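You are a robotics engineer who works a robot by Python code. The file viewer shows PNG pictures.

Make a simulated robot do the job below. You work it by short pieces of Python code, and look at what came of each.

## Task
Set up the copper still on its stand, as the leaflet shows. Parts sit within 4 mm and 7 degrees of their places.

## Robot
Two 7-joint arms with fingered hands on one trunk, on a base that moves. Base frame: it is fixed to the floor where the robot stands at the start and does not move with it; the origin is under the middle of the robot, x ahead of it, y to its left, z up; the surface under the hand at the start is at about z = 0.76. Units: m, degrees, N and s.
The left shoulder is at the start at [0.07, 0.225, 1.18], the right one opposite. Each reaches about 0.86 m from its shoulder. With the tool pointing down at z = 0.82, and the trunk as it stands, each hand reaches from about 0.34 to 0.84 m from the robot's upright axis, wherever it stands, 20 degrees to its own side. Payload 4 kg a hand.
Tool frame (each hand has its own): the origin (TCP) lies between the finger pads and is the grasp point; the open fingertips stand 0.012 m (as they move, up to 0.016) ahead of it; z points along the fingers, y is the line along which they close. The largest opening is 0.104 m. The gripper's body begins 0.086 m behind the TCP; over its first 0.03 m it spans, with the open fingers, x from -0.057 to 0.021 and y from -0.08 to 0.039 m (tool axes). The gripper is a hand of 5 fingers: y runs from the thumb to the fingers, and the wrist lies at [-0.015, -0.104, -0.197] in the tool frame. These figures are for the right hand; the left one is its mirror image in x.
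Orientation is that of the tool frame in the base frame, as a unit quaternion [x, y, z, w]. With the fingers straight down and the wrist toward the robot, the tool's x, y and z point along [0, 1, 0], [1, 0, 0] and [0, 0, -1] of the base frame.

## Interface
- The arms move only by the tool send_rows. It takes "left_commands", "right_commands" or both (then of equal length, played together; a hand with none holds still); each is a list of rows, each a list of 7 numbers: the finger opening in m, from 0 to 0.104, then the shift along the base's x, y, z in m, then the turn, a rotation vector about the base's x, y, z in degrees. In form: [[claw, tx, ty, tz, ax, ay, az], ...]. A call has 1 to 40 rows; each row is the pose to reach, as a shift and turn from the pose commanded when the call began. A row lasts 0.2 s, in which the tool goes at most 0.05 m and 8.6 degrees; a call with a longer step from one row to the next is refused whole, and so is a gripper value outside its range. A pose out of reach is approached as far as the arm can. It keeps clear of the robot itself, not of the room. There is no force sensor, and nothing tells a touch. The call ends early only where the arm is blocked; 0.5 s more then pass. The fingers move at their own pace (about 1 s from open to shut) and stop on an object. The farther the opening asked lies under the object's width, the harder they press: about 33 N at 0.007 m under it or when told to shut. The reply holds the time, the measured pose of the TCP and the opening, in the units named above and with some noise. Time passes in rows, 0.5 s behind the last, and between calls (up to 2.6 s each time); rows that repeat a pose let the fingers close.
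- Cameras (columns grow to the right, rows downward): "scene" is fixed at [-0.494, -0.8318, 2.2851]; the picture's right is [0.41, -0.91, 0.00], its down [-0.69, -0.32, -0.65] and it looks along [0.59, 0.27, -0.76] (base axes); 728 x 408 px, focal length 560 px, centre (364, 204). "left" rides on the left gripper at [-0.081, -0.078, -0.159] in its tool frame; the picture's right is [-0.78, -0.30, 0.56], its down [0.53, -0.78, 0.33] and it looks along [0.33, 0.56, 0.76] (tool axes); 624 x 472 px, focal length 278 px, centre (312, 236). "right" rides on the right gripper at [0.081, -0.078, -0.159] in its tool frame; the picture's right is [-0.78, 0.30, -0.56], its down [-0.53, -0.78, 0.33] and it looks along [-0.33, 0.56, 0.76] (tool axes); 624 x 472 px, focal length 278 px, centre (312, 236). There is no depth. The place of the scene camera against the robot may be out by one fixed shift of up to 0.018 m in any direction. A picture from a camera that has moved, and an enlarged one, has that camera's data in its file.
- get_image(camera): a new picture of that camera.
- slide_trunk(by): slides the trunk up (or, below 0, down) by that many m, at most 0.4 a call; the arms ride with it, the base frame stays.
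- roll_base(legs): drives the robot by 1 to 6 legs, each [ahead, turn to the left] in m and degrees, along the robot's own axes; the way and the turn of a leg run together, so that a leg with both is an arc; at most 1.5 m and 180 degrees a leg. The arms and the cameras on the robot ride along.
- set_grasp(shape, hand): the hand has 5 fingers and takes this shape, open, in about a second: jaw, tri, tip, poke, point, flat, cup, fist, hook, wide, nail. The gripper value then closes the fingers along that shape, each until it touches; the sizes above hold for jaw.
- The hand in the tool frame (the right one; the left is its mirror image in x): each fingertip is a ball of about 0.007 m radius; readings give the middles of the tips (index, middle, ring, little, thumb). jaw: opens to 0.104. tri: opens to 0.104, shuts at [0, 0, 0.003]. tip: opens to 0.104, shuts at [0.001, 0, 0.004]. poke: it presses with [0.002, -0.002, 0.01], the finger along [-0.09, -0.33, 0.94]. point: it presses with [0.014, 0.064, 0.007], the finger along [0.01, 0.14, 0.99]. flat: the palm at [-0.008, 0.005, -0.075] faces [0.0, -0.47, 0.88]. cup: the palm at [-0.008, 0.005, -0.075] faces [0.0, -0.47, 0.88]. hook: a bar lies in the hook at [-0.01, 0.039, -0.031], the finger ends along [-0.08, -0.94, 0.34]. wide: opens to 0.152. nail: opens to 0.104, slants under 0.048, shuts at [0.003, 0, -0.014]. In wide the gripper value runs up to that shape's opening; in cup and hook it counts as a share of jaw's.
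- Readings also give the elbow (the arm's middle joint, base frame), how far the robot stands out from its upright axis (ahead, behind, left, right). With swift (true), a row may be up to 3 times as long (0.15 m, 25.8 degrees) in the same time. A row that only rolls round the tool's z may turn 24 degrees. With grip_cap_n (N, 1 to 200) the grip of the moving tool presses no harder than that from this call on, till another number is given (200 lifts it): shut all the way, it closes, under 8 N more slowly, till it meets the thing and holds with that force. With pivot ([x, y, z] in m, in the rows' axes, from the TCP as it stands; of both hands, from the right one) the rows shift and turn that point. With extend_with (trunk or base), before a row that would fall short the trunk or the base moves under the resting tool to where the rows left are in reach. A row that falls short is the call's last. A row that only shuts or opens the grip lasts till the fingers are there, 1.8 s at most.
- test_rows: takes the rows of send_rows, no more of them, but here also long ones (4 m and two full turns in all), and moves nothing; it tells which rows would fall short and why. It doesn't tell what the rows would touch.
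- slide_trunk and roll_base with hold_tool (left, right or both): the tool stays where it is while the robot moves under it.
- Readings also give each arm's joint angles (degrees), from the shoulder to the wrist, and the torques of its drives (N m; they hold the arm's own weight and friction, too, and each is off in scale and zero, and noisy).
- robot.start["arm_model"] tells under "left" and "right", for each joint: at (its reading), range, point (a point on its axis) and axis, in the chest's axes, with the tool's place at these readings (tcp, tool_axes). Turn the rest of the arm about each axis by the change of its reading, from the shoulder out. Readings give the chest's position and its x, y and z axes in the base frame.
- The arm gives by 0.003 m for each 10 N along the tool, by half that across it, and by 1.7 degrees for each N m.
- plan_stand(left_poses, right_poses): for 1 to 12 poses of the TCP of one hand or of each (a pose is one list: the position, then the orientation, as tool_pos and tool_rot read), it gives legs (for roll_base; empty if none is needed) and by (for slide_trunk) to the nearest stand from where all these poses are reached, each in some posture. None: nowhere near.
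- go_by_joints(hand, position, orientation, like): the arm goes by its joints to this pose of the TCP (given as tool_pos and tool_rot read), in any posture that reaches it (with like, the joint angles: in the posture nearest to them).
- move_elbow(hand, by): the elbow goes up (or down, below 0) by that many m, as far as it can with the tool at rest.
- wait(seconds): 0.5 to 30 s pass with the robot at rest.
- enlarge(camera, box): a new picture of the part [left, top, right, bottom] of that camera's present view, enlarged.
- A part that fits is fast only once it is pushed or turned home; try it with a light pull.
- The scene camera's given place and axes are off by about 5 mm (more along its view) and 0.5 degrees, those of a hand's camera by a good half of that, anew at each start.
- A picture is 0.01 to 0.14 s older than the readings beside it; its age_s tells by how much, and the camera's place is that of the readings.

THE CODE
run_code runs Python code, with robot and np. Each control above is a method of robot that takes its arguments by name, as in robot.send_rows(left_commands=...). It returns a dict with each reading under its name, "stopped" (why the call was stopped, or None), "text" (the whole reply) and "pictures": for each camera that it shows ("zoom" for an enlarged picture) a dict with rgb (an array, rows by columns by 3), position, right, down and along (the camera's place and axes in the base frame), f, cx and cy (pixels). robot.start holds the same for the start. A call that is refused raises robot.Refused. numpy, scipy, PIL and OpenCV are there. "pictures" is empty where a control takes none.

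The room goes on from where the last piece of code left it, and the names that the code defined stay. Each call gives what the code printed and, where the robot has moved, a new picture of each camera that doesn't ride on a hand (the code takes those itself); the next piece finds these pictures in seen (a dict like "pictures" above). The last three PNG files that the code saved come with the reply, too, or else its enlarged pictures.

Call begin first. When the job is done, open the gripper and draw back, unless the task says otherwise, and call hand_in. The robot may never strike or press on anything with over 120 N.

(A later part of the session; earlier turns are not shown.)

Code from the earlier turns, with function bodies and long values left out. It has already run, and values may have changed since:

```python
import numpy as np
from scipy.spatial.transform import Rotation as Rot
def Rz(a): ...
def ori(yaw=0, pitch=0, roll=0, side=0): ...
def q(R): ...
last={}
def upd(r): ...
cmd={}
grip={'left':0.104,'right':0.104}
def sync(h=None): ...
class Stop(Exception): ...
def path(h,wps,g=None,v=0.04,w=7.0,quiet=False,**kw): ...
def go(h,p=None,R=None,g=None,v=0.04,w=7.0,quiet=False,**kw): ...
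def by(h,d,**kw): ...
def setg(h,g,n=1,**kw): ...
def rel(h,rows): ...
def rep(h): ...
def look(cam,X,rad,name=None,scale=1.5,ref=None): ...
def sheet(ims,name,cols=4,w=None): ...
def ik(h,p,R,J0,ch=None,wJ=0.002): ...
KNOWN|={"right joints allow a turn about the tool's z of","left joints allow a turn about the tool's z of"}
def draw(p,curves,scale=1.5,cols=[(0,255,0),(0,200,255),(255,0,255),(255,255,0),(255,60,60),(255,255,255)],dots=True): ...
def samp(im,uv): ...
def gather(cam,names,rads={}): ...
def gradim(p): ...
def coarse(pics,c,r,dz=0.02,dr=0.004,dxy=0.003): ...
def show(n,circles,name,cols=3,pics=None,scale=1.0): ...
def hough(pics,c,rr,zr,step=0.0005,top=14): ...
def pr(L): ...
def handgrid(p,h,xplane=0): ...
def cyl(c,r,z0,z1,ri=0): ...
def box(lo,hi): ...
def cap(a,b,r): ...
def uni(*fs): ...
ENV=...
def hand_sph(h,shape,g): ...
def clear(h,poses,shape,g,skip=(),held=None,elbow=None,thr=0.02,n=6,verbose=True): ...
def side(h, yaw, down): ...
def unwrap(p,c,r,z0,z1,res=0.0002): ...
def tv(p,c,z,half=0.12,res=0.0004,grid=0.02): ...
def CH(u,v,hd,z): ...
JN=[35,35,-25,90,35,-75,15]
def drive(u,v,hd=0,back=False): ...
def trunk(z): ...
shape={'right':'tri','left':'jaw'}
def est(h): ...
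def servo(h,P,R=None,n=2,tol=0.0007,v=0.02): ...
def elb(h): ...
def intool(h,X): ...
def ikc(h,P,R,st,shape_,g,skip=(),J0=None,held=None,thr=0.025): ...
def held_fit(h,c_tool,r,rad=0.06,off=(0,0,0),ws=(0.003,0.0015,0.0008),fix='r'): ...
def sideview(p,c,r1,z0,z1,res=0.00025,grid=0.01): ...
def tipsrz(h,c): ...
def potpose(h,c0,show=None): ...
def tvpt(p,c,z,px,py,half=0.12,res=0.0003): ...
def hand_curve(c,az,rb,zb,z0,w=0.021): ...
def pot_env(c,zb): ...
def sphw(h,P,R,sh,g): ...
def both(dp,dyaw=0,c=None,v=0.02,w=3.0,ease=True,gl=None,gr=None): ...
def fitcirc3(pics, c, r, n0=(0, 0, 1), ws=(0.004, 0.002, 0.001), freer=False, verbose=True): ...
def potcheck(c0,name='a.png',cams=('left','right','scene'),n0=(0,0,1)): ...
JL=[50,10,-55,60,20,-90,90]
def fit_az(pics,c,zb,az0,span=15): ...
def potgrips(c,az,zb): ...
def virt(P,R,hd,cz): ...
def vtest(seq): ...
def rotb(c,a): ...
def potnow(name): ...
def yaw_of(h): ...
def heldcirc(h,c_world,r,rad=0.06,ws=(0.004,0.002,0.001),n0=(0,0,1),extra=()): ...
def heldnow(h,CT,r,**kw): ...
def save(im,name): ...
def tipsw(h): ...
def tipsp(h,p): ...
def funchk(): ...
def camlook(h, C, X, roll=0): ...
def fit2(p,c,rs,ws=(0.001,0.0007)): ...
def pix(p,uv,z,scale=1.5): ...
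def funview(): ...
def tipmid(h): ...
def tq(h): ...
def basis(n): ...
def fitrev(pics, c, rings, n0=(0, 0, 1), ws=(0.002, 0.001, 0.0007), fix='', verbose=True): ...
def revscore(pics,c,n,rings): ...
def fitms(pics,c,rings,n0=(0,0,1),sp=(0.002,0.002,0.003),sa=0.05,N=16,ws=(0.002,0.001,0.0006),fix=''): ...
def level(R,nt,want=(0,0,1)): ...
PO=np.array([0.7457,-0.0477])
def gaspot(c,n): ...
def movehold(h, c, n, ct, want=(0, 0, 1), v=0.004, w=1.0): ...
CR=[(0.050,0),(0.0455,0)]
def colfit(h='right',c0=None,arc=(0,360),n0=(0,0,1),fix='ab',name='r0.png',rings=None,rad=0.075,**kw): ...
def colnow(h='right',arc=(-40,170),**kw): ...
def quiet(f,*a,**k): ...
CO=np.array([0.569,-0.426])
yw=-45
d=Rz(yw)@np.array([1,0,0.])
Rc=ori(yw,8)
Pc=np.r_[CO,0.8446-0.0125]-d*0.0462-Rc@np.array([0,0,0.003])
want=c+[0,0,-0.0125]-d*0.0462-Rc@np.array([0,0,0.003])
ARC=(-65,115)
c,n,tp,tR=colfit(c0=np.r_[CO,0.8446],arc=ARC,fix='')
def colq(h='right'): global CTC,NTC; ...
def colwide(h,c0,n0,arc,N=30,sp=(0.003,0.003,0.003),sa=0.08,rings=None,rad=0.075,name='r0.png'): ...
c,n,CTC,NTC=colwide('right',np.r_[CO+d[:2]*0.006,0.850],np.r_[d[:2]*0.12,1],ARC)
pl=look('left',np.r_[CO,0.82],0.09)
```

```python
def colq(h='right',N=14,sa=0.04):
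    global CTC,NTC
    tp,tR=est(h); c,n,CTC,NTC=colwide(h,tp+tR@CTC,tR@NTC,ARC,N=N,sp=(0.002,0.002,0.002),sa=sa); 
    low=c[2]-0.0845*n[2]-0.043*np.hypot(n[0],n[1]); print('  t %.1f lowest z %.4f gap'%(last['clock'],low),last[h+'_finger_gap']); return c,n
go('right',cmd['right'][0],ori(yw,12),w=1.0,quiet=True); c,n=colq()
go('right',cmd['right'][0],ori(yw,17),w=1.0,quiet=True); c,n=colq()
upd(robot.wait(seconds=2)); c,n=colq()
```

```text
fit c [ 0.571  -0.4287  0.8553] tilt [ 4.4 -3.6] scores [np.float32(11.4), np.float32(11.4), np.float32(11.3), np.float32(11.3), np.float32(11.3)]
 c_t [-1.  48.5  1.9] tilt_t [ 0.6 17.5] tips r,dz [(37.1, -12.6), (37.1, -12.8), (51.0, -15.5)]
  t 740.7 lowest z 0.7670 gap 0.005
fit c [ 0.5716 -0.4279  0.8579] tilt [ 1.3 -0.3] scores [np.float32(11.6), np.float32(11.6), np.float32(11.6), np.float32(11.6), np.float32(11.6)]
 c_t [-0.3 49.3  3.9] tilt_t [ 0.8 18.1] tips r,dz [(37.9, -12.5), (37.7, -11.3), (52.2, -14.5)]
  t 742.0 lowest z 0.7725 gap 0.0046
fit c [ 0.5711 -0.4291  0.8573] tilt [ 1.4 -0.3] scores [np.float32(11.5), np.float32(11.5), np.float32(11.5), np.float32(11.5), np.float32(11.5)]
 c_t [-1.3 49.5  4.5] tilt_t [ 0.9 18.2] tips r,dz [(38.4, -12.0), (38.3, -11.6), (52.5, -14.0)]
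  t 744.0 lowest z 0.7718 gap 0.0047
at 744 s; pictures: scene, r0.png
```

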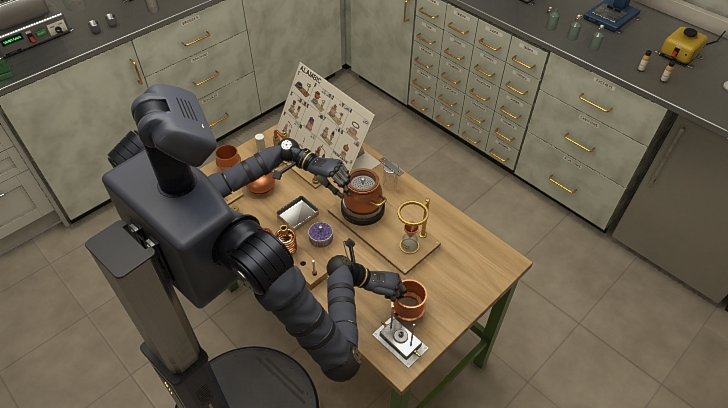

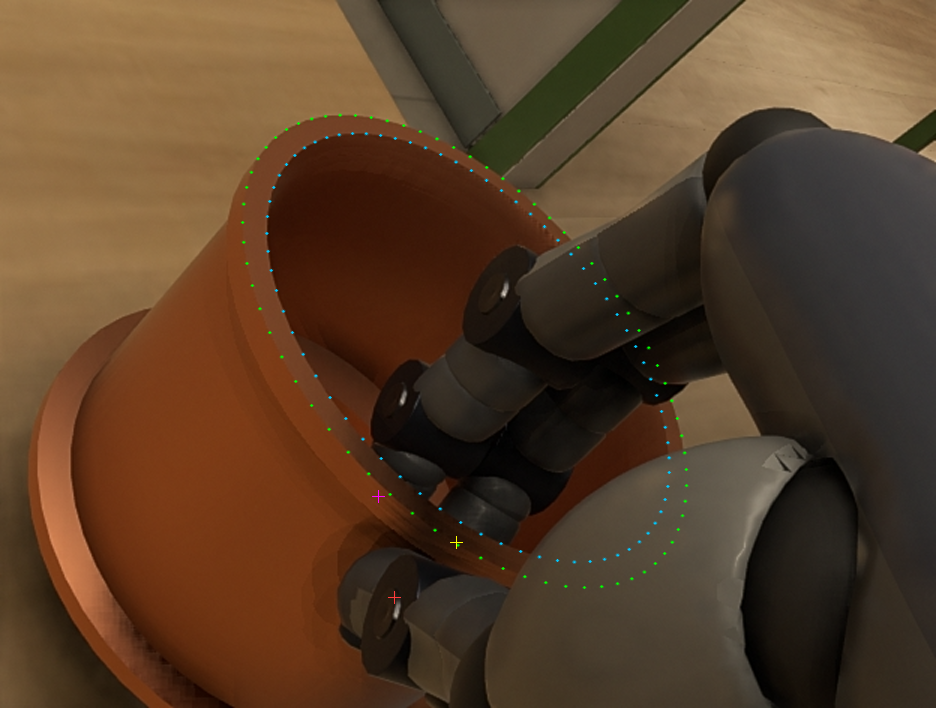

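```python
by('right',[0,0,-0.006],v=0.002,quiet=True)
for i in range(4):
    upd(robot.wait(seconds=6)); c,n=colq(N=8,sa=0.02)
```

```text
fit c [ 0.5683 -0.4227  0.8536] tilt [-3.5 -1.9] scores [np.float32(3.9), np.float32(3.8), np.float32(3.7), np.float32(3.7), np.float32(3.7)]
 c_t [ 1.6 42.8  0.8] tilt_t [-3.6 16. ] tips r,dz [(43.8, -10.6), (32.7, -11.9), (45.4, -7.7)]
  t 750.8 lowest z 0.7664 gap 0.0032
fit c [ 0.5842 -0.4431  0.8338] tilt [-5.7  6.6] scores [np.float32(4.4), np.float32(4.4), np.float32(4.3), np.float32(4.2), np.float32(3.8)]
 c_t [-2.  62.  27.4] tilt_t [0.9 8.5] tips r,dz [(65.9, 17.1), (55.6, 14.9), (65.9, 20.2)]
  t 756.8 lowest z 0.7438 gap 0.0021
fit c [ 0.5753 -0.4284  0.8413] tilt [-9.3  2. ] scores [np.float32(3.8), np.float32(3.6), np.float32(3.6), np.float32(3.5), np.float32(3.5)]
 c_t [ 2.2 48.1 15.1] tilt_t [-4.9  9.2] tips r,dz [(51.0, 6.6), (40.9, 5.4), (51.0, 11.9)]
  t 762.8 lowest z 0.7508 gap 0.0021
fit c [ 0.582  -0.4364  0.8306] tilt [-14.3   6.9] scores [np.float32(4.1), np.float32(3.9), np.float32(3.9), np.float32(3.8), np.float32(3.6)]
 c_t [ 0.9 55.  28.6] tilt_t [-5.   2.4] tips r,dz [(57.6, 25.5), (46.9, 23.1), (55.3, 30.8)]
  t 768.8 lowest z 0.7376 gap 0.0022
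at 769 s; pictures: scene, r0.png
```

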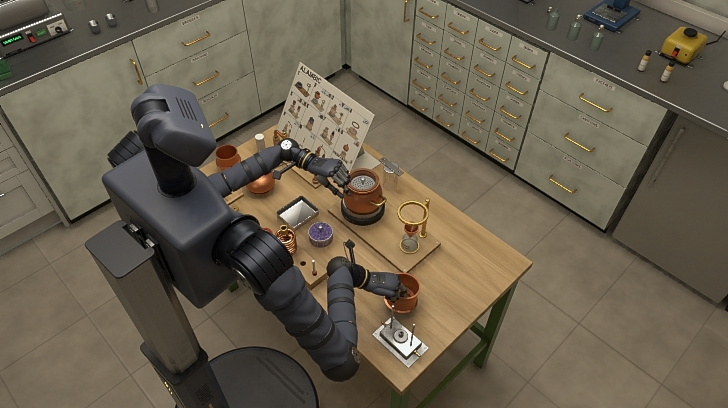

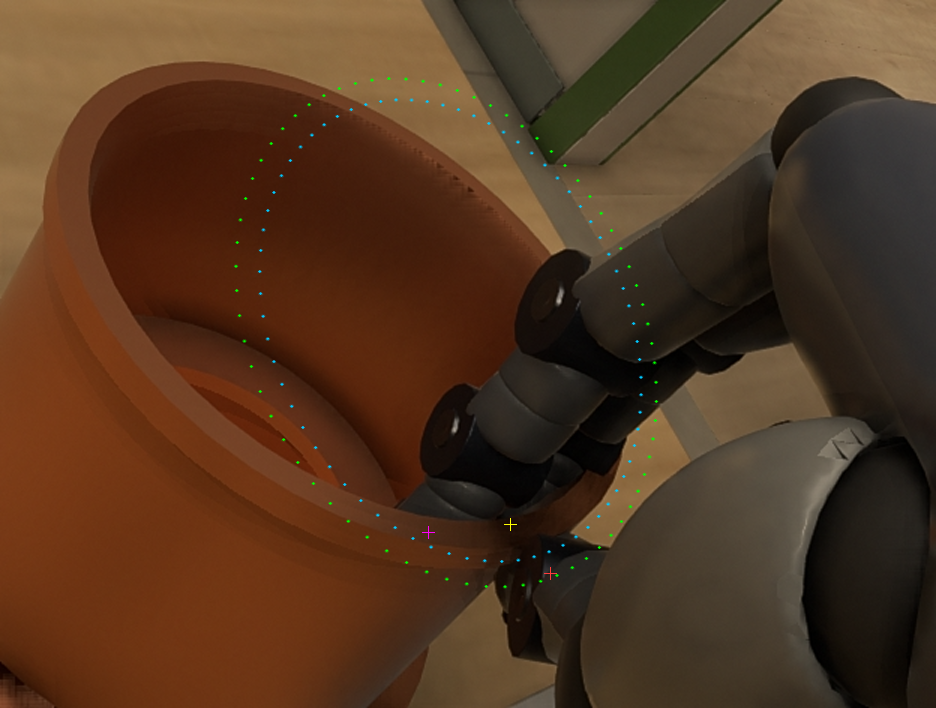

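```python
print(last['right_fingertips'],last['right_finger_gap'])
ARC=(-40,170)
c,n,CTC,NTC=colwide('right',np.array([0.578,-0.40,0.848]),np.array([0,0,1.]),ARC,N=60,sp=(0.007,0.007,0.003),sa=0.05)
pl=look('left',np.r_[c[:2],0.82],0.09)
save(sideview(pl,c,0.085,0.73,0.90,res=0.00018,grid=0.005),'l0.png')
s=look('scene',np.r_[c[:2],0.83],0.09,'s0.png')
```

```text
[[0.0069, -0.0009, 0.0001], [-0.008, 0.0096, 0.0043], [-0.025, -0.0045, -0.0653], [-0.0377, -0.0043, -0.07], [-0.0132, 0.0022, -0.0033]] 0.0022
fit c [ 0.5823 -0.3949  0.8486] tilt [ 7.7 -0.1] scores [np.float32(11.6), np.float32(8.2), np.float32(7.5), np.float32(7.5), np.float32(7.3)]
 c_t [30.6 32.5  2.9] tilt_t [ 5.6 22.6] tips r,dz [(39.1, -12.6), (42.7, -13.9), (52.6, -10.2)]
elev 32.38851471235262
at 769 s; pictures: r0.png, l0.png, s0.png
```

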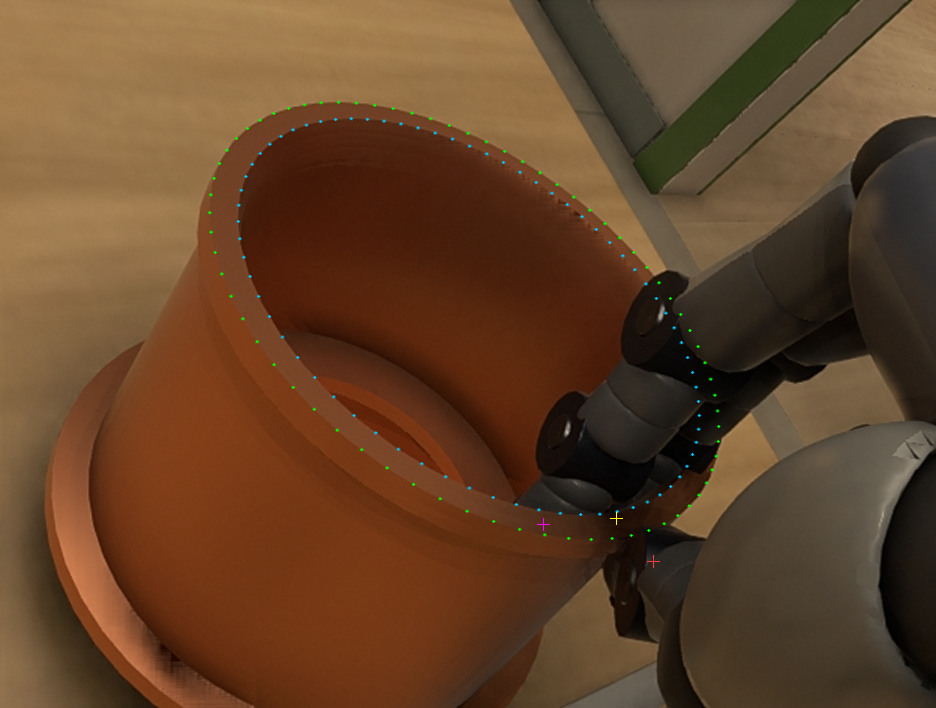

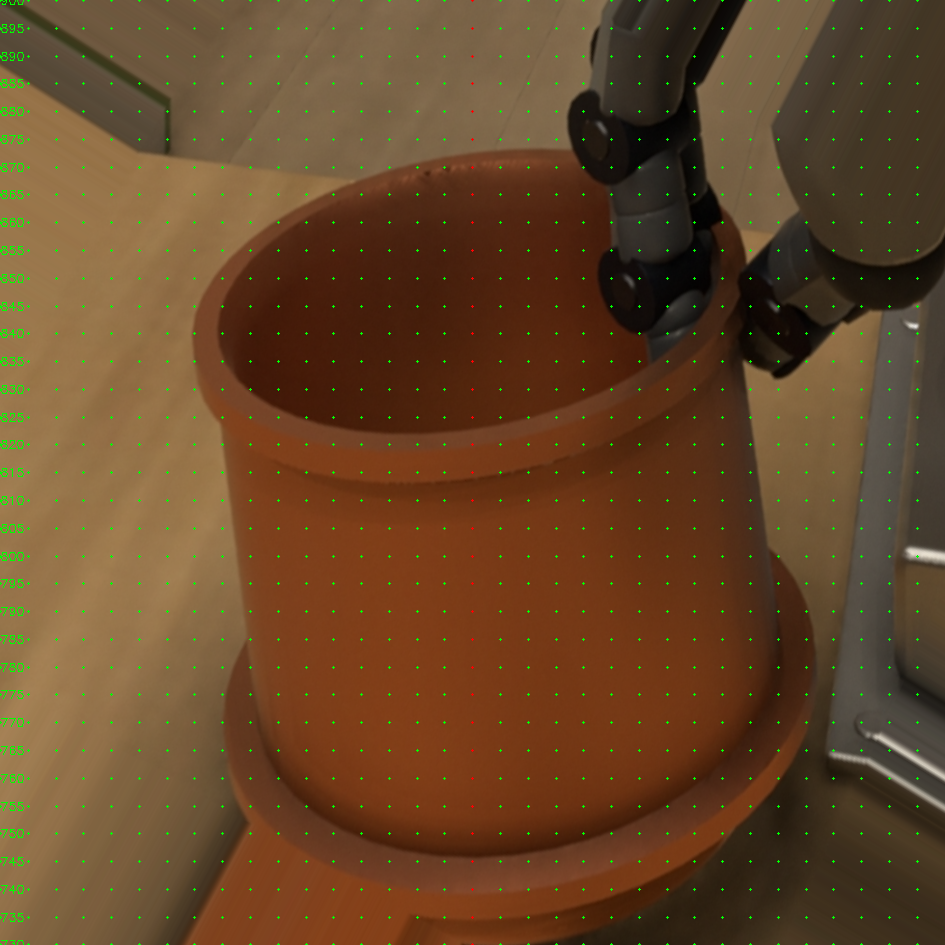

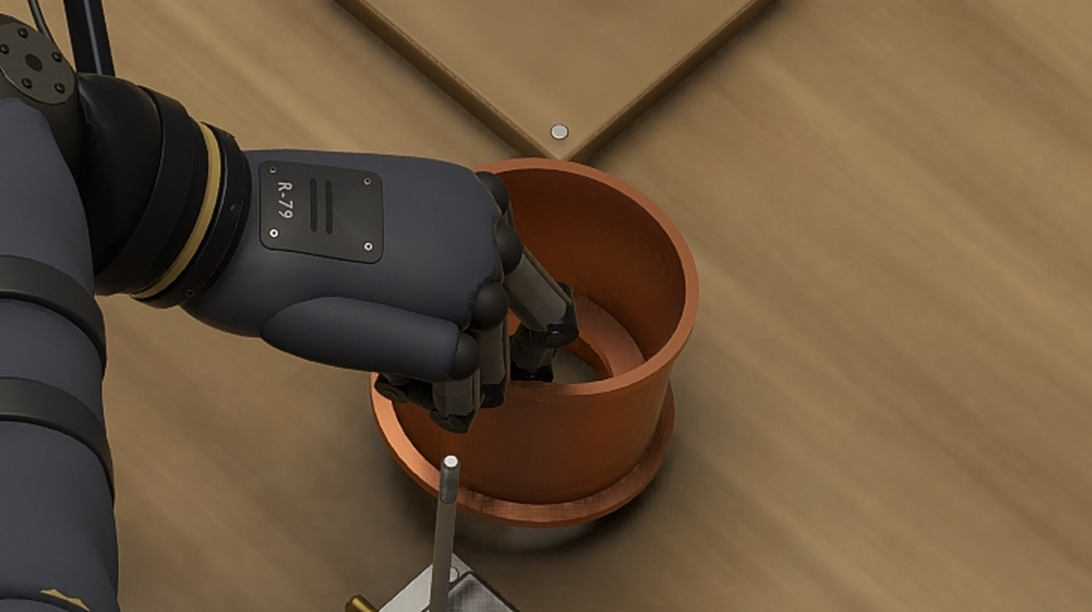

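```python
by('right',[-0.002,0,-0.0095],v=0.002,quiet=True)
upd(robot.wait(seconds=0.5))
setg('right',0.004,n=3,grip_cap_n=5,quiet=True); print(last['right_fingertips'])
setg('right',0.010,n=3,quiet=True); print(last['right_fingertips'])
setg('right',0.024,n=3,quiet=True); print(last['right_fingertips'])
c,n,CTC,NTC=colwide('right',np.array([0.574,-0.40,0.845]),np.array([0,0,1.]),ARC,N=50,sp=(0.007,0.007,0.001),sa=0.02)
```

```text
[[0.0068, -0.0005, 0.0], [-0.0071, 0.0122, 0.0039], [-0.025, -0.0045, -0.0653], [-0.0377, -0.0043, -0.07], [-0.0145, -0.0009, -0.0014]]
[[0.0082, 0.0071, 0.0033], [-0.0091, 0.014, 0.0039], [-0.0246, -0.0062, -0.0608], [-0.0361, -0.0084, -0.066], [-0.0011, -0.0089, 0.0022]]
[[0.0084, 0.0188, 0.0037], [-0.0079, 0.0192, 0.0052], [-0.0251, -0.0066, -0.0564], [-0.0363, -0.0077, -0.0621], [0.0005, -0.0194, 0.002]]
fit c [ 0.5845 -0.4219  0.8352] tilt [-3.6  3.6] scores [np.float32(8.5), np.float32(7.3), np.float32(6.5), np.float32(6.3), np.float32(6.1)]
 c_t [16.7 52.9 13.9] tilt_t [ 0. 12.] tips r,dz [(36.4, 2.8), (42.6, 1.5), (75.0, -3.4)]
at 775 s; pictures: scene, r0.png
```

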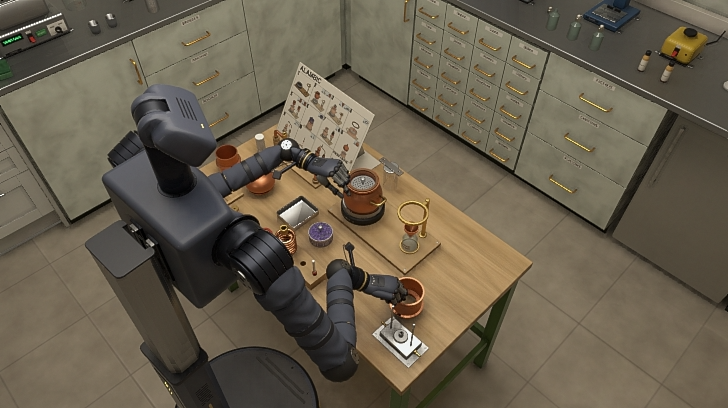

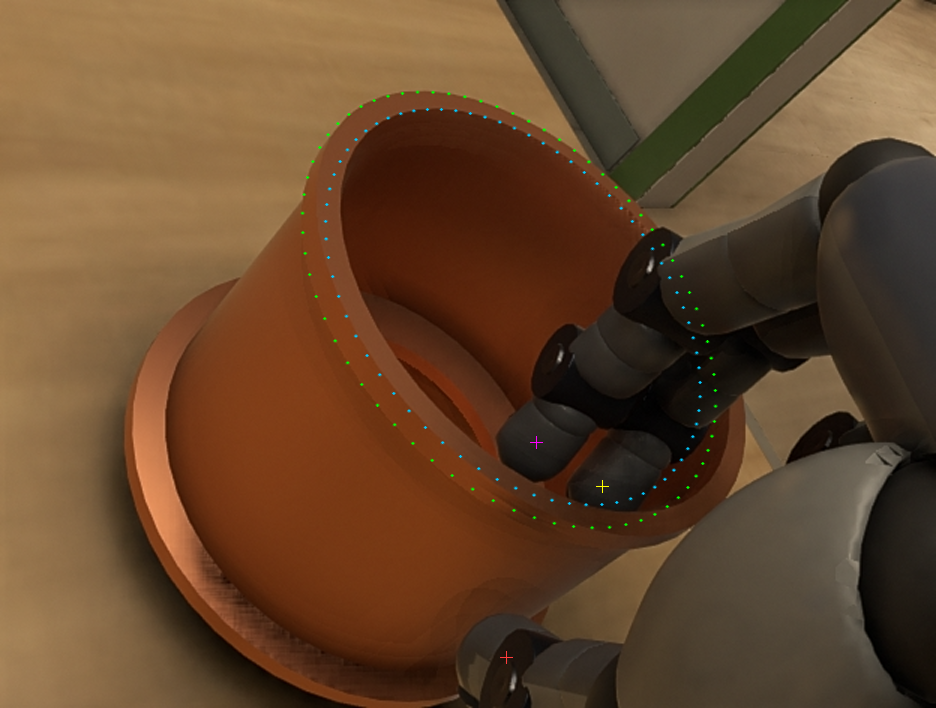

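```python
by('right',[0,0,0.025],v=0.006,quiet=True)
by('right',[0,0,0.06],v=0.02,quiet=True)
pa=look('right',np.r_[0.575,-0.418,0.83],0.08)
c,n,cv_=fitms([pa],np.r_[0.575,-0.418,0.8446],[(r,dz,[(-90,200)]) for r,dz in CR],N=30,sp=(0.005,0.005,0.001),sa=0.01,ws=(0.005,0.002,0.001))
save(draw(pa,cv_),'r0.png'); CO=c[:2].copy()
ENV['col']=cyl(CO,0.05,0.76,0.845,0.0455)
def wallgrip(C,ztop,yaw,pit=18,r=0.0463,depth=0.013):
    out={}
    for h,y in (('right',yaw),('left',yaw-180)):
        d=Rz(y)@np.array([1,0,0.]); R=ori(y,pit); out[h]=(np.r_[C[:2],ztop-depth]-d*r-R@np.array([0,0,0.003]),R)
    return out
JRw=[35,45,-40,90,60,-40,-60]; JLw=[35,45,40,90,-60,-40,60]
print(JN,JL)
for st,C,z,yaw in [((0.073,-0.132,3.5,1.35),CO,0.845,60),((0.073,-0.132,3.5,1.25),CO,0.845,60),((0.12,-0.22,-15,1.3),CO,0.845,65),((0.12,-0.22,-15,1.3),CO,0.845,45),((0.2,-0.1,5,1.35),PO,1.03,95),((0.2,-0.1,5,1.44),PO,1.03,95)]:
    G=wallgrip(C,z,yaw); print(st,yaw)
    ikc('right',*G['right'],st,'tri',0.024,skip=('col','pot','gask','sieve'),J0=[25,45,-40,90,70,-40,-50])
    ikc('left',*G['left'],st,'tri',0.024,skip=('col','pot','gask','sieve'),J0=last['left_joint angles'])
```

```text
fit c [ 0.5779 -0.4139  0.844 ] tilt [ 0.1 -0. ] scores [np.float32(12.0), np.float32(12.0), np.float32(12.0), np.float32(12.0), np.float32(12.0)]
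[35, 35, -25, 90, 35, -75, 15] [50, 10, -55, 60, 20, -90, 90]
(0.073, -0.132, 3.5, 1.35) 60
  J [  3.  43. -11.  70. 106. -57. -92.] e 0.0 0.0 elb [ 0.2008 -0.5715  1.1068] clear: filt 23mm @0.00 [ -15  -72 -154]
  J [  54.  -21.  -90.   18.  127.  -51. -110.] e 59.5 15.4 elb [ 0.3811 -0.0248  1.1742] clear: ring -15mm @0.00 [  15  -72 -154]
(0.073, -0.132, 3.5, 1.25) 60
  J [ -3.  53.  -6.  88. 107. -56. -76.] e 0.0 0.0 elb [ 0.1826 -0.614   1.0501] clear: filt 23mm @0.00 [ -15  -72 -154]
  J [  63.  -21.  -90.   22.  130.  -59. -101.] e 35.5 10.2 elb [ 0.4055 -0.0233  1.1145] clear: ring -15mm @0.00 [  15  -72 -154]
(0.12, -0.22, -15, 1.3) 65
  J [ 23.  34. -39.  82.  93. -56. -74.] e 0.0 0.0 elb [ 0.2019 -0.6548  1.0468] clear: free
  J [ 33.   8. -37.  60.  80. -74. -85.] e 0.0 0.0 elb [ 0.4427 -0.0361  1.0348] clear: ring -4mm @0.00 [1000 1000 1000]
(0.12, -0.22, -15, 1.3) 45
  J [ 14.  40. -42.  97.  75. -35. -45.] e 0.0 0.0 elb [ 0.1532 -0.6697  1.0497] clear: filt 3mm @0.00 [ -15  -72 -154]
  J [  51.   -4.  -38.   25.   81.  -88. -111.] e 0.0 0.0 elb [ 0.4915 -0.1223  1.1036] clear: ring -32mm @0.00 [  15  -72 -154], post 12mm @0.00 [1000 1000 1000]
(0.2, -0.1, 5, 1.35) 95
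  J [ 44.  25. -43.  78.  92. -71. -63.] e 0.0 0.0 elb [ 0.5216 -0.4239  1.1404] clear: free
  J [ 39.  19. -30.  78.  83. -80. -64.] e 0.0 0.0 elb [0.4506 0.2467 1.1143] clear: free
(0.2, -0.1, 5, 1.44) 95
  J [ 39.  20. -42.  65.  91. -68. -77.] e 0.0 0.0 elb [ 0.5061 -0.3992  1.2044] clear: free
  J [ 35.  16. -31.  65.  82. -75. -78.] e 0.0 0.0 elb [0.4398 0.2282 1.1876] clear: free
at 778 s; pictures: scene, r0.png
```

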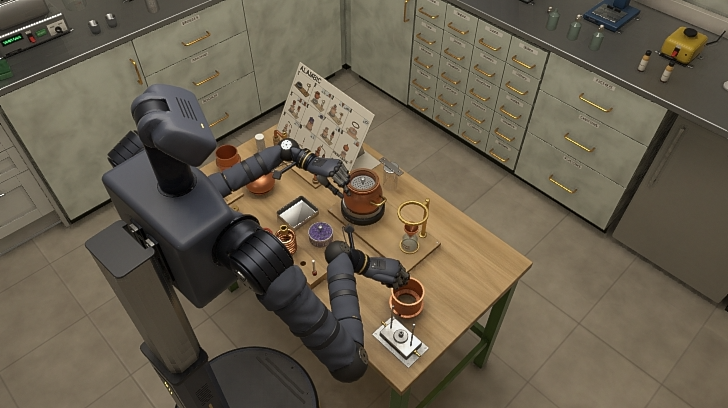

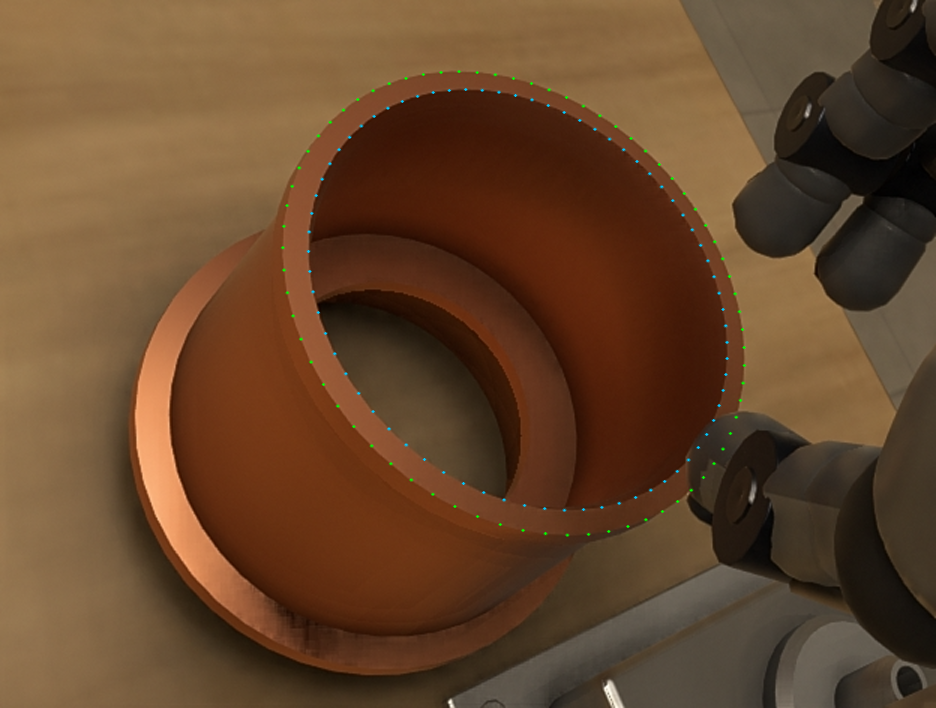

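```python
CM=np.array([0.56,-0.225])
for st0 in [(0.15,-0.14,0),(0.18,-0.14,3.5),(0.13,-0.13,3.5)]:
  for C,z,yaw,cz in [(CM,0.845,80,1.3),(CM,1.04,85,1.40),(PO,1.04,98,1.40)]:
    st=st0+(cz,); G=wallgrip(C,z,yaw); print(st,C,z,yaw)
    ikc('right',*G['right'],st,'tri',0.024,skip=('col','pot','gask','sieve'),J0=[25,45,-40,90,70,-40,-50])
    ikc('left',*G['left'],st,'tri',0.024,skip=('col','pot','gask','sieve'),J0=last['left_joint angles'])
```

```text
(0.15, -0.14, 0, 1.3) [ 0.56  -0.225] 0.845 80
  J [ 10.  44. -39.  98.  94. -49. -72.] e 0.0 0.0 elb [ 0.2796 -0.5871  1.0629] clear: free
  J [ 21.  13. -39.  82.  75. -70. -74.] e 0.0 0.0 elb [0.3524 0.1483 1.0037] clear: free
(0.15, -0.14, 0, 1.4) [ 0.56  -0.225] 1.04 85
  J [ 18.  51. -38. 109.  97. -56. -62.] e 0.0 0.0 elb [ 0.3032 -0.612   1.1971] clear: free
  J [ 22.  16. -36. 100.  71. -74. -55.] e 0.0 0.0 elb [0.3553 0.1651 1.1092] clear: free
(0.15, -0.14, 0, 1.4) [ 0.7457 -0.0477] 1.04 98
  J [ 55.   1. -40.  37.  88. -76. -85.] e 0.0 0.0 elb [ 0.5002 -0.3574  1.2253] clear: free
  J [ 39.  23. -25.  65.  86. -78. -74.] e 0.0 0.0 elb [0.4252 0.2082 1.1719] clear: free
(0.18, -0.14, 3.5, 1.3) [ 0.56  -0.225] 0.845 80
  J [  2.  51. -36. 105.  95. -42. -72.] e 0.0 0.0 elb [ 0.3004 -0.6076  1.0842] clear: free
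  J [ 19.  12. -42.  85.  73. -70. -73.] e 0.0 0.0 elb [0.3548 0.1523 0.998 ] clear: free
(0.18, -0.14, 3.5, 1.4) [ 0.56  -0.225] 1.04 85
  J [  9.  59. -35. 117.  99. -48. -62.] e 0.0 0.0 elb [ 0.3242 -0.6347  1.2264] clear: free
  J [ 20.  14. -39. 103.  69. -75. -53.] e 0.0 0.0 elb [0.3584 0.1664 1.1028] clear: free
(0.18, -0.14, 3.5, 1.4) [ 0.7457 -0.0477] 1.04 98
  J [ 48.  12. -43.  58.  90. -72. -75.] e 0.0 0.0 elb [ 0.5169 -0.4     1.1917] clear: free
  J [ 37.  22. -27.  71.  84. -78. -72.] e 0.0 0.0 elb [0.4272 0.216  1.162 ] clear: free
(0.13, -0.13, 3.5, 1.3) [ 0.56  -0.225] 0.845 80
  J [  8.  46. -34.  96.  97. -49. -75.] e 0.0 0.0 elb [ 0.2763 -0.5781  1.0692] clear: free
  J [ 27.   7. -41.  72.  75. -71. -77.] e 0.0 0.0 elb [0.3458 0.1369 1.013 ] clear: free
(0.13, -0.13, 3.5, 1.4) [ 0.56  -0.225] 1.04 85
  J [ 15.  54. -33. 107. 100. -56. -65.] e 0.0 0.0 elb [ 0.2987 -0.6044  1.2068] clear: free
  J [ 27.  11. -39.  92.  72. -75. -57.] e 0.0 0.0 elb [0.3472 0.1574 1.1173] clear: free
(0.13, -0.13, 3.5, 1.4) [ 0.7457 -0.0477] 1.04 98
  J [ 56.   4. -38.  35.  88. -77. -87.] e 0.0 0.0 elb [ 0.4972 -0.3464  1.2307] clear: free
  J [ 46.  16. -28.  53.  84. -78. -79.] e 0.0 0.0 elb [0.4232 0.1947 1.1905] clear: free
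at 778 s; pictures: none, as the robot has not moved
```

```python
go('left',[0.62,0.08,1.06],ori(-75,35),v=0.04,quiet=True)
Rc=ori(-35); Pc=np.r_[CO,0.8365]+Rc[:,0]*0.005
go('right',Pc+[0,0,0.11],Rc,v=0.03,w=4,quiet=True)
upd(robot.set_grasp(shape='wide',hand='right')); grip['right']=0.152; shape['right']='wide'
setg('right',0.116,n=3,grip_cap_n=15,quiet=True)
clear('right',[(Pc+[0,0,0.1],Rc),(Pc,Rc),(np.r_[CM,0.84],Rc)],'wide',0.116,skip=('col',),thr=0.03,held=np.array([[-0.005,0,0.06,0.053]]))
go('right',Pc+[0,0,0.03],Rc,v=0.015,quiet=True); servo('right',Pc+[0,0,0.03],Rc)
c,n,tp,tR=colfit(c0=np.r_[CO,0.8445],arc=(-40,170))
```

```text
clear: filt -4mm @0.26 [-5  0 60], table -37mm @0.33 [-5  0 60]
servo err mm [ 1.7 -0.3  0.4] rot [-0.  -0.   0.1]
fit c [ 0.5787 -0.4137  0.845 ] tilt [0. 0.] scores [np.float32(10.9), np.float32(10.9), np.float32(10.9), np.float32(10.9), np.float32(10.4)]
 in tool [-0.0051 -0.001   0.0219] [ 0.0002  0.0004 -1.    ] tips r,dz [(np.float64(65.8), np.float64(23.2)), (np.float64(66.6), np.float64(21.1)), (np.float64(70.8), np.float64(25.2)), (np.float64(74.5), np.float64(44.5)), (np.float64(65.9), np.float64(23.1))]
at 787 s; pictures: scene, r0.png
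```

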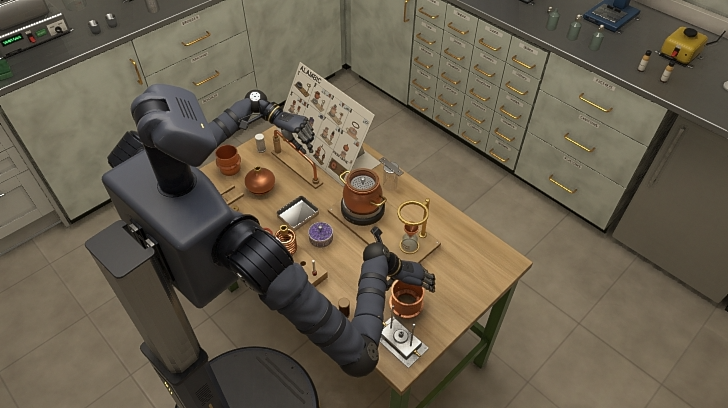

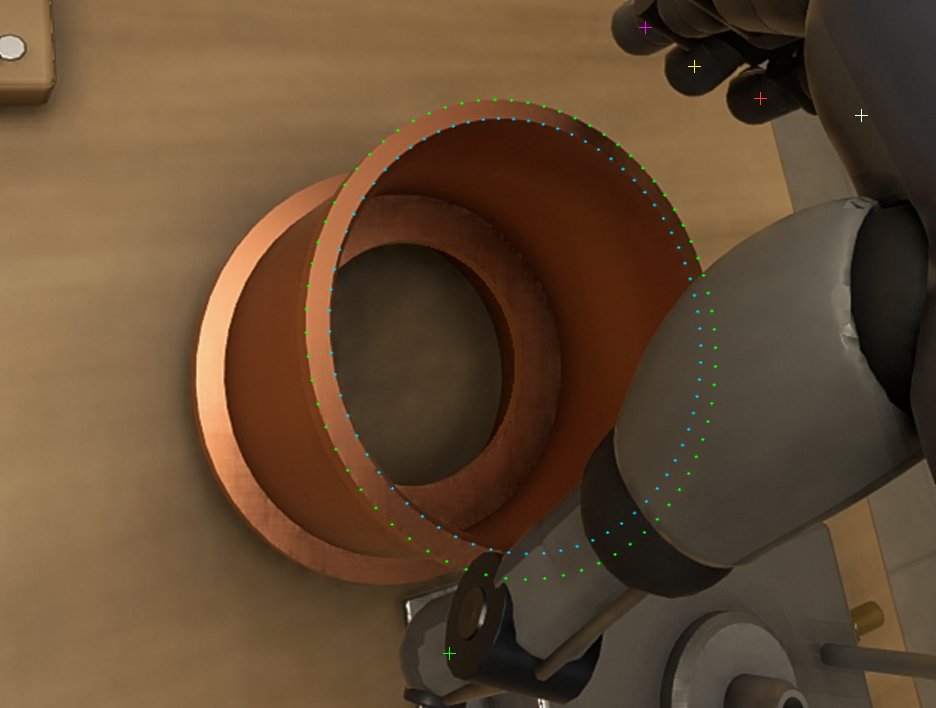

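```python
by('right',[0,0,-0.0305],v=0.008,quiet=True)
for g in (0.104,0.096,0.086):
    setg('right',g,n=2,grip_cap_n=15,quiet=True); print(g,last['right_finger_gap'])
P0=cmd['right'][0].copy(); dd=np.r_[CM-CO,0]
path('right',[(P0+[0,0,0.005],None)],v=0.002,quiet=True)
path('right',[(P0+[0,0.012,0.005],None),(P0+[0,0.05,0.005],None),(P0+dd*0.92+[0,0,0.005],ori(-20)),(P0+dd+[0,0,0.005],None)],v=0.012,w=2,quiet=True)
print(last['right_finger_gap'])
by('right',[0,0,-0.005],v=0.002,quiet=True)
setg('right',0.104,n=2,quiet=True); setg('right',0.12,n=2,quiet=True)
by('right',[0,0,0.10],v=0.02,quiet=True)
pa=look('right',np.r_[CM,0.83],0.08)
c,n,cv_=fitms([pa],np.r_[CM,0.8446],[(r,dz,[(-90,200)]) for r,dz in CR],N=20,sp=(0.004,0.004,0.001),sa=0.01,ws=(0.005,0.002,0.001))
save(draw(pa,cv_),'r0.png'); CO=c[:2].copy()
ENV['col']=cyl(CO,0.05,0.76,0.845,0.0455)
```

```text
0.104 0.0982
0.096 0.0934
0.086 0.0948
0.0939
fit c [ 0.5596 -0.2273  0.844 ] tilt [-0.1 -0. ] scores [np.float32(11.9), np.float32(11.9), np.float32(11.9), np.float32(11.9), np.float32(11.9)]
at 801 s; pictures: scene, r0.png
```

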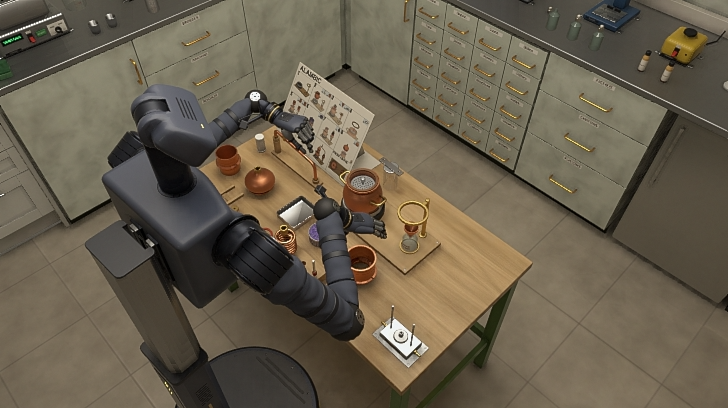

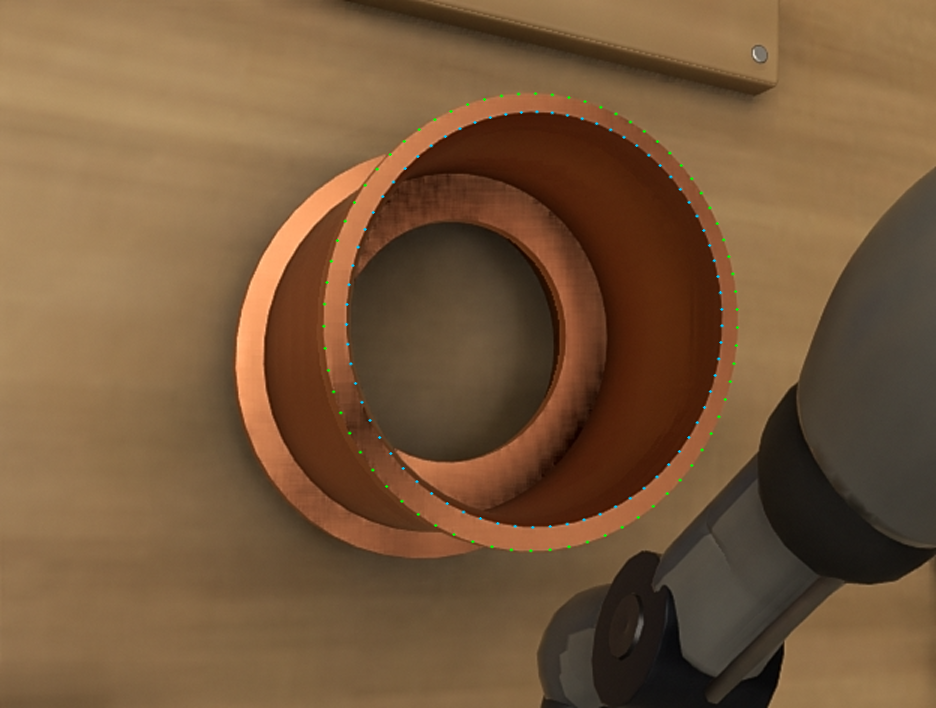

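```python
go('right',[0.56,-0.30,1.05],ori(10,5),v=0.04,quiet=True)
upd(robot.set_grasp(shape='tri',hand='right')); grip['right']=0.104; shape['right']='tri'
upd(robot.set_grasp(shape='tri',hand='left')); grip['left']=0.104; shape['left']='tri'
setg('right',0.024,n=2,quiet=True); setg('left',0.024,n=2,quiet=True)
go('right',[0.53,-0.31,1.04],ori(80,18),v=0.04,w=7)
go('left',[0.52,-0.05,1.05],ori(-90,18),v=0.04,w=7)
drive(0.172,-0.127,3.5)
rep('right'); rep('left')
G=wallgrip(CO,0.844,80)
for h in G:
    print(h,ik(h,G[h][0],G[h][1],last[h+'_joint angles']))
    clear(h,[cmd[h],(G[h][0]+[0,0,0.06],G[h][1]),G[h]],'tri',0.024,thr=0.04,elbow=elb(h))
```

```text
right pos [ 0.5317 -0.3105  1.0418] err mm [ 1.7 -0.5  1.8] rot err [-0.1  0.   0. ] gap 0.0243 J [23.2, 63.2, -34.9, 108.2, 109.3, -54.2, -60.5] elb [ 0.2528 -0.6349  1.211 ]
left pos [ 0.5181 -0.0493  1.0505] err mm [-1.9  0.7  0.5] rot err [ 0.4  0.2 -0.1] gap 0.0242 J [28.8, 27.6, -29.3, 103.6, 84.5, -80.7, -52.1] elb [0.2825 0.2512 1.0947]
legs [[0.1, 0.0]] stopped None base [ 0.178  -0.1209  3.6   ]
right pos [ 0.6327 -0.3055  1.0407] err mm [0. 0. 0.] rot err [0. 0. 0.] gap 0.0243 J [22.8, 63.2, -34.7, 108.1, 109.7, -54.0, -60.8] elb [ 0.3563 -0.6279  1.2111]
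left pos [ 0.6204 -0.0434  1.0511] err mm [0. 0. 0.] rot err [0. 0. 0.] gap 0.0242 J [28.8, 27.6, -29.2, 103.5, 84.7, -80.7, -52.1] elb [0.3838 0.2593 1.0982]
right (array([  3.507 ,  49.322 , -41.0845,  94.3917, 104.8588, -40.1191, -85.7583]), np.float64(0.0037236696351993885), np.float64(0.0020439313902006306))
clear: col 7mm @0.96 [  0 -19   3]
left (array([ 20.451 ,   8.4616, -45.0053,  72.9669,  75.0405, -64.9238, -81.049 ]), np.float64(0.006942715512720499), np.float64(0.0015319245835140347))
clear: col 7mm @0.96 [  0 -19   3]
at 815 s; pictures: scene
```

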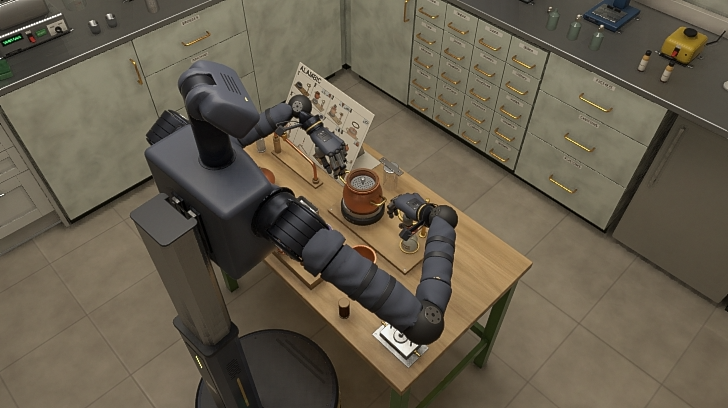

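```python
def go2(T,v=0.02,w=4.0,g=None,ease=True):
    # both hands to poses T[h]=(P,R) together
    n=1
    for h in T:
        n=max(n,np.linalg.norm(T[h][0]-cmd[h][0])/v,np.degrees(np.linalg.norm(Rot.from_matrix(T[h][1]@cmd[h][1].T).as_rotvec()))/w)
    n=int(np.ceil(n*(1.5 if ease else 1))); assert n<=40,n
    rows={}
    for h in ('left','right'):
        P,R=T.get(h,cmd[h]); p0,R0_=cmd[h]; rv=Rot.from_matrix(R@R0_.T).as_rotvec(); rows[h]=[]
        for i in range(1,n+1):
            t=i/n; t=t*t*(3-2*t) if ease else t
            rows[h].append((grip[h] if g is None else g,p0+(P-p0)*t,Rot.from_rotvec(rv*t).as_matrix()@R0_))
    kw={h+'_commands':rel(h,rows[h]) for h in rows}
    t=robot.test_rows(**kw)
    if 'short' in t['text']: print(t['text']); raise Stop('unreachable')
    r=upd(robot.send_rows(**kw))
    for h in rows: cmd[h]=(rows[h][-1][1].copy(),rows[h][-1][2].copy()); grip[h]=rows[h][-1][0]
    extra=[l for l in r['text'].split('\n') if l.split(':')[0] not in KNOWN]
    if extra or r['stopped']: print('NOTE',extra,r['stopped'])
    if r['stopped']: sync(); raise Stop(r['stopped'])
trunk(1.32)
go2({h:(G[h][0]+[0,0,0.09]-Rz(80 if h=='right' else -100)@np.array([0.02,0,0]),G[h][1]) for h in G},v=0.03)
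go2({h:(G[h][0]+[0,0,0.03],G[h][1]) for h in G},v=0.015)
upd(robot.wait(seconds=0.5)); rep('right'); rep('left')
ARCS={'right':(90,270),'left':(70,250)}
def col2(c0,n0=(0,0,1),fix='',N=10,sp=(0.0015,0.0015,0.0015),sa=0.02,rings=None,name='r0.png',rad=0.075,extra=None):
    out={}; ims=[]
    for h in ('right','left'):
        p=look(h,c0,rad); T,tp,tR=tipsp(h,p)
        c,n,cv_=fitms([p],c0,[(r,dz,[ARCS[h]]) for r,dz in (rings or CR)],n0=n0,N=N,sp=sp,sa=sa,fix=fix)
        print(h,'tips r,dz',[(float(round(np.linalg.norm((t-c)-n*((t-c)@n))*1000,1)),float(round((t-c)@n*1000,1))) for t in T[[0,1,4]]],'gap',last[h+'_finger_gap'],'thumb',last[h+'_fingertips'][4])
        out[h]=(c,n,tp,tR,p); ims.append(draw(p,cv_+[t for t in T[[0,1,4]]],1.2))
    sheet(ims,name,2); return out
o=col2(np.r_[CO,0.844],fix='ab')
```

```text
trunk [ 0.178  -0.1242  1.3194] None
right pos [ 0.55   -0.2727  0.8631] err mm [-1.4  1.  -0.8] rot err [ 0.3  0.2 -0.2] gap 0.0243 J [5.0, 57.1, -41.4, 105.9, 103.3, -38.1, -75.2] elb [ 0.3094 -0.611   1.1312]
left pos [ 0.5667 -0.1802  0.8627] err mm [-1.2  0.6 -1.2] rot err [ 0.1 -0.1  0.2] gap 0.0242 J [21.9, 11.9, -45.7, 85.3, 73.8, -68.0, -69.6] elb [0.3633 0.1694 1.0229]
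fit c [ 0.5606 -0.2264  0.8443] tilt [0. 0.] scores [np.float32(11.8), np.float32(11.8), np.float32(11.8), np.float32(11.8), np.float32(11.8)]
right tips r,dz [(28.9, 20.7), (28.6, 20.8), (64.7, 10.1)] gap 0.0243 thumb [-0.0005, -0.0196, 0.0026]
fit c [ 0.5619 -0.2273  0.8441] tilt [0. 0.] scores [np.float32(11.2), np.float32(11.2), np.float32(11.2), np.float32(11.2), np.float32(6.7)]
left tips r,dz [(30.8, 21.7), (29.1, 21.9), (65.5, 9.8)] gap 0.0242 thumb [0.0001, -0.02, 0.0033]
at 821 s; pictures: scene, r0.png
```

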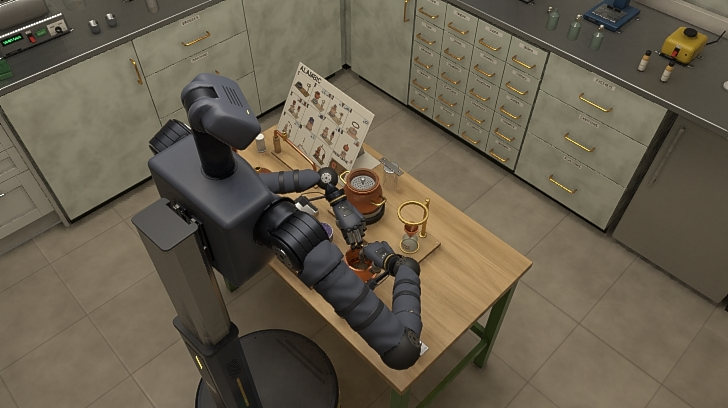

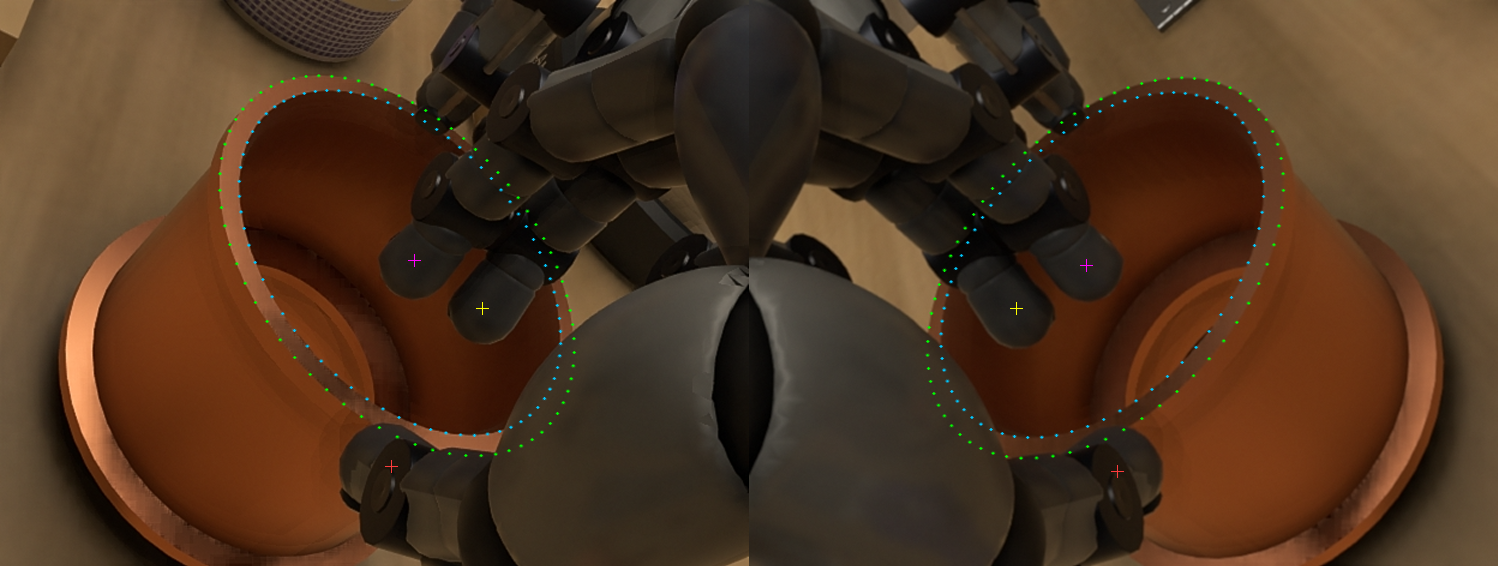

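```python
def corr(o,yaw,depth=0.0145,pit=18,r=0.0463):
    T={}
    for h in o:
        c,n,tp,tR,p=o[h]; P,R=wallgrip(c,c[2],yaw,pit,r,depth)[h]
        T[h]=(cmd[h][0]+(P-tp),cmd[h][1]); print(h,'corr mm',np.round((P-tp)*1000,1))
    return T
go2(corr(o,80),v=0.006); upd(robot.wait(seconds=0.5))
o=col2(np.r_[CO,0.844],fix='ab'); T=corr(o,80)
```

```text
right corr mm [  2.1  -0.8 -30.3]
left corr mm [  2.6  -0.7 -30.7]
fit c [ 0.5602 -0.2264  0.8453] tilt [0. 0.] scores [np.float32(11.7), np.float32(11.7), np.float32(11.7), np.float32(11.7), np.float32(11.7)]
right tips r,dz [(28.7, -8.3), (30.2, -8.2), (65.5, -18.9)] gap 0.0243 thumb [-0.0005, -0.0196, 0.0026]
fit c [ 0.5606 -0.2271  0.8447] tilt [0. 0.] scores [np.float32(11.7), np.float32(11.7), np.float32(11.7), np.float32(11.7), np.float32(11.7)]
left tips r,dz [(29.3, -9.5), (29.6, -9.3), (65.0, -21.4)] gap 0.0242 thumb [0.0001, -0.02, 0.0033]
right corr mm [-0.6  0.6 -1.4]
left corr mm [-0.6  0.4  0.4]
at 823 s; pictures: scene, r0.png
```

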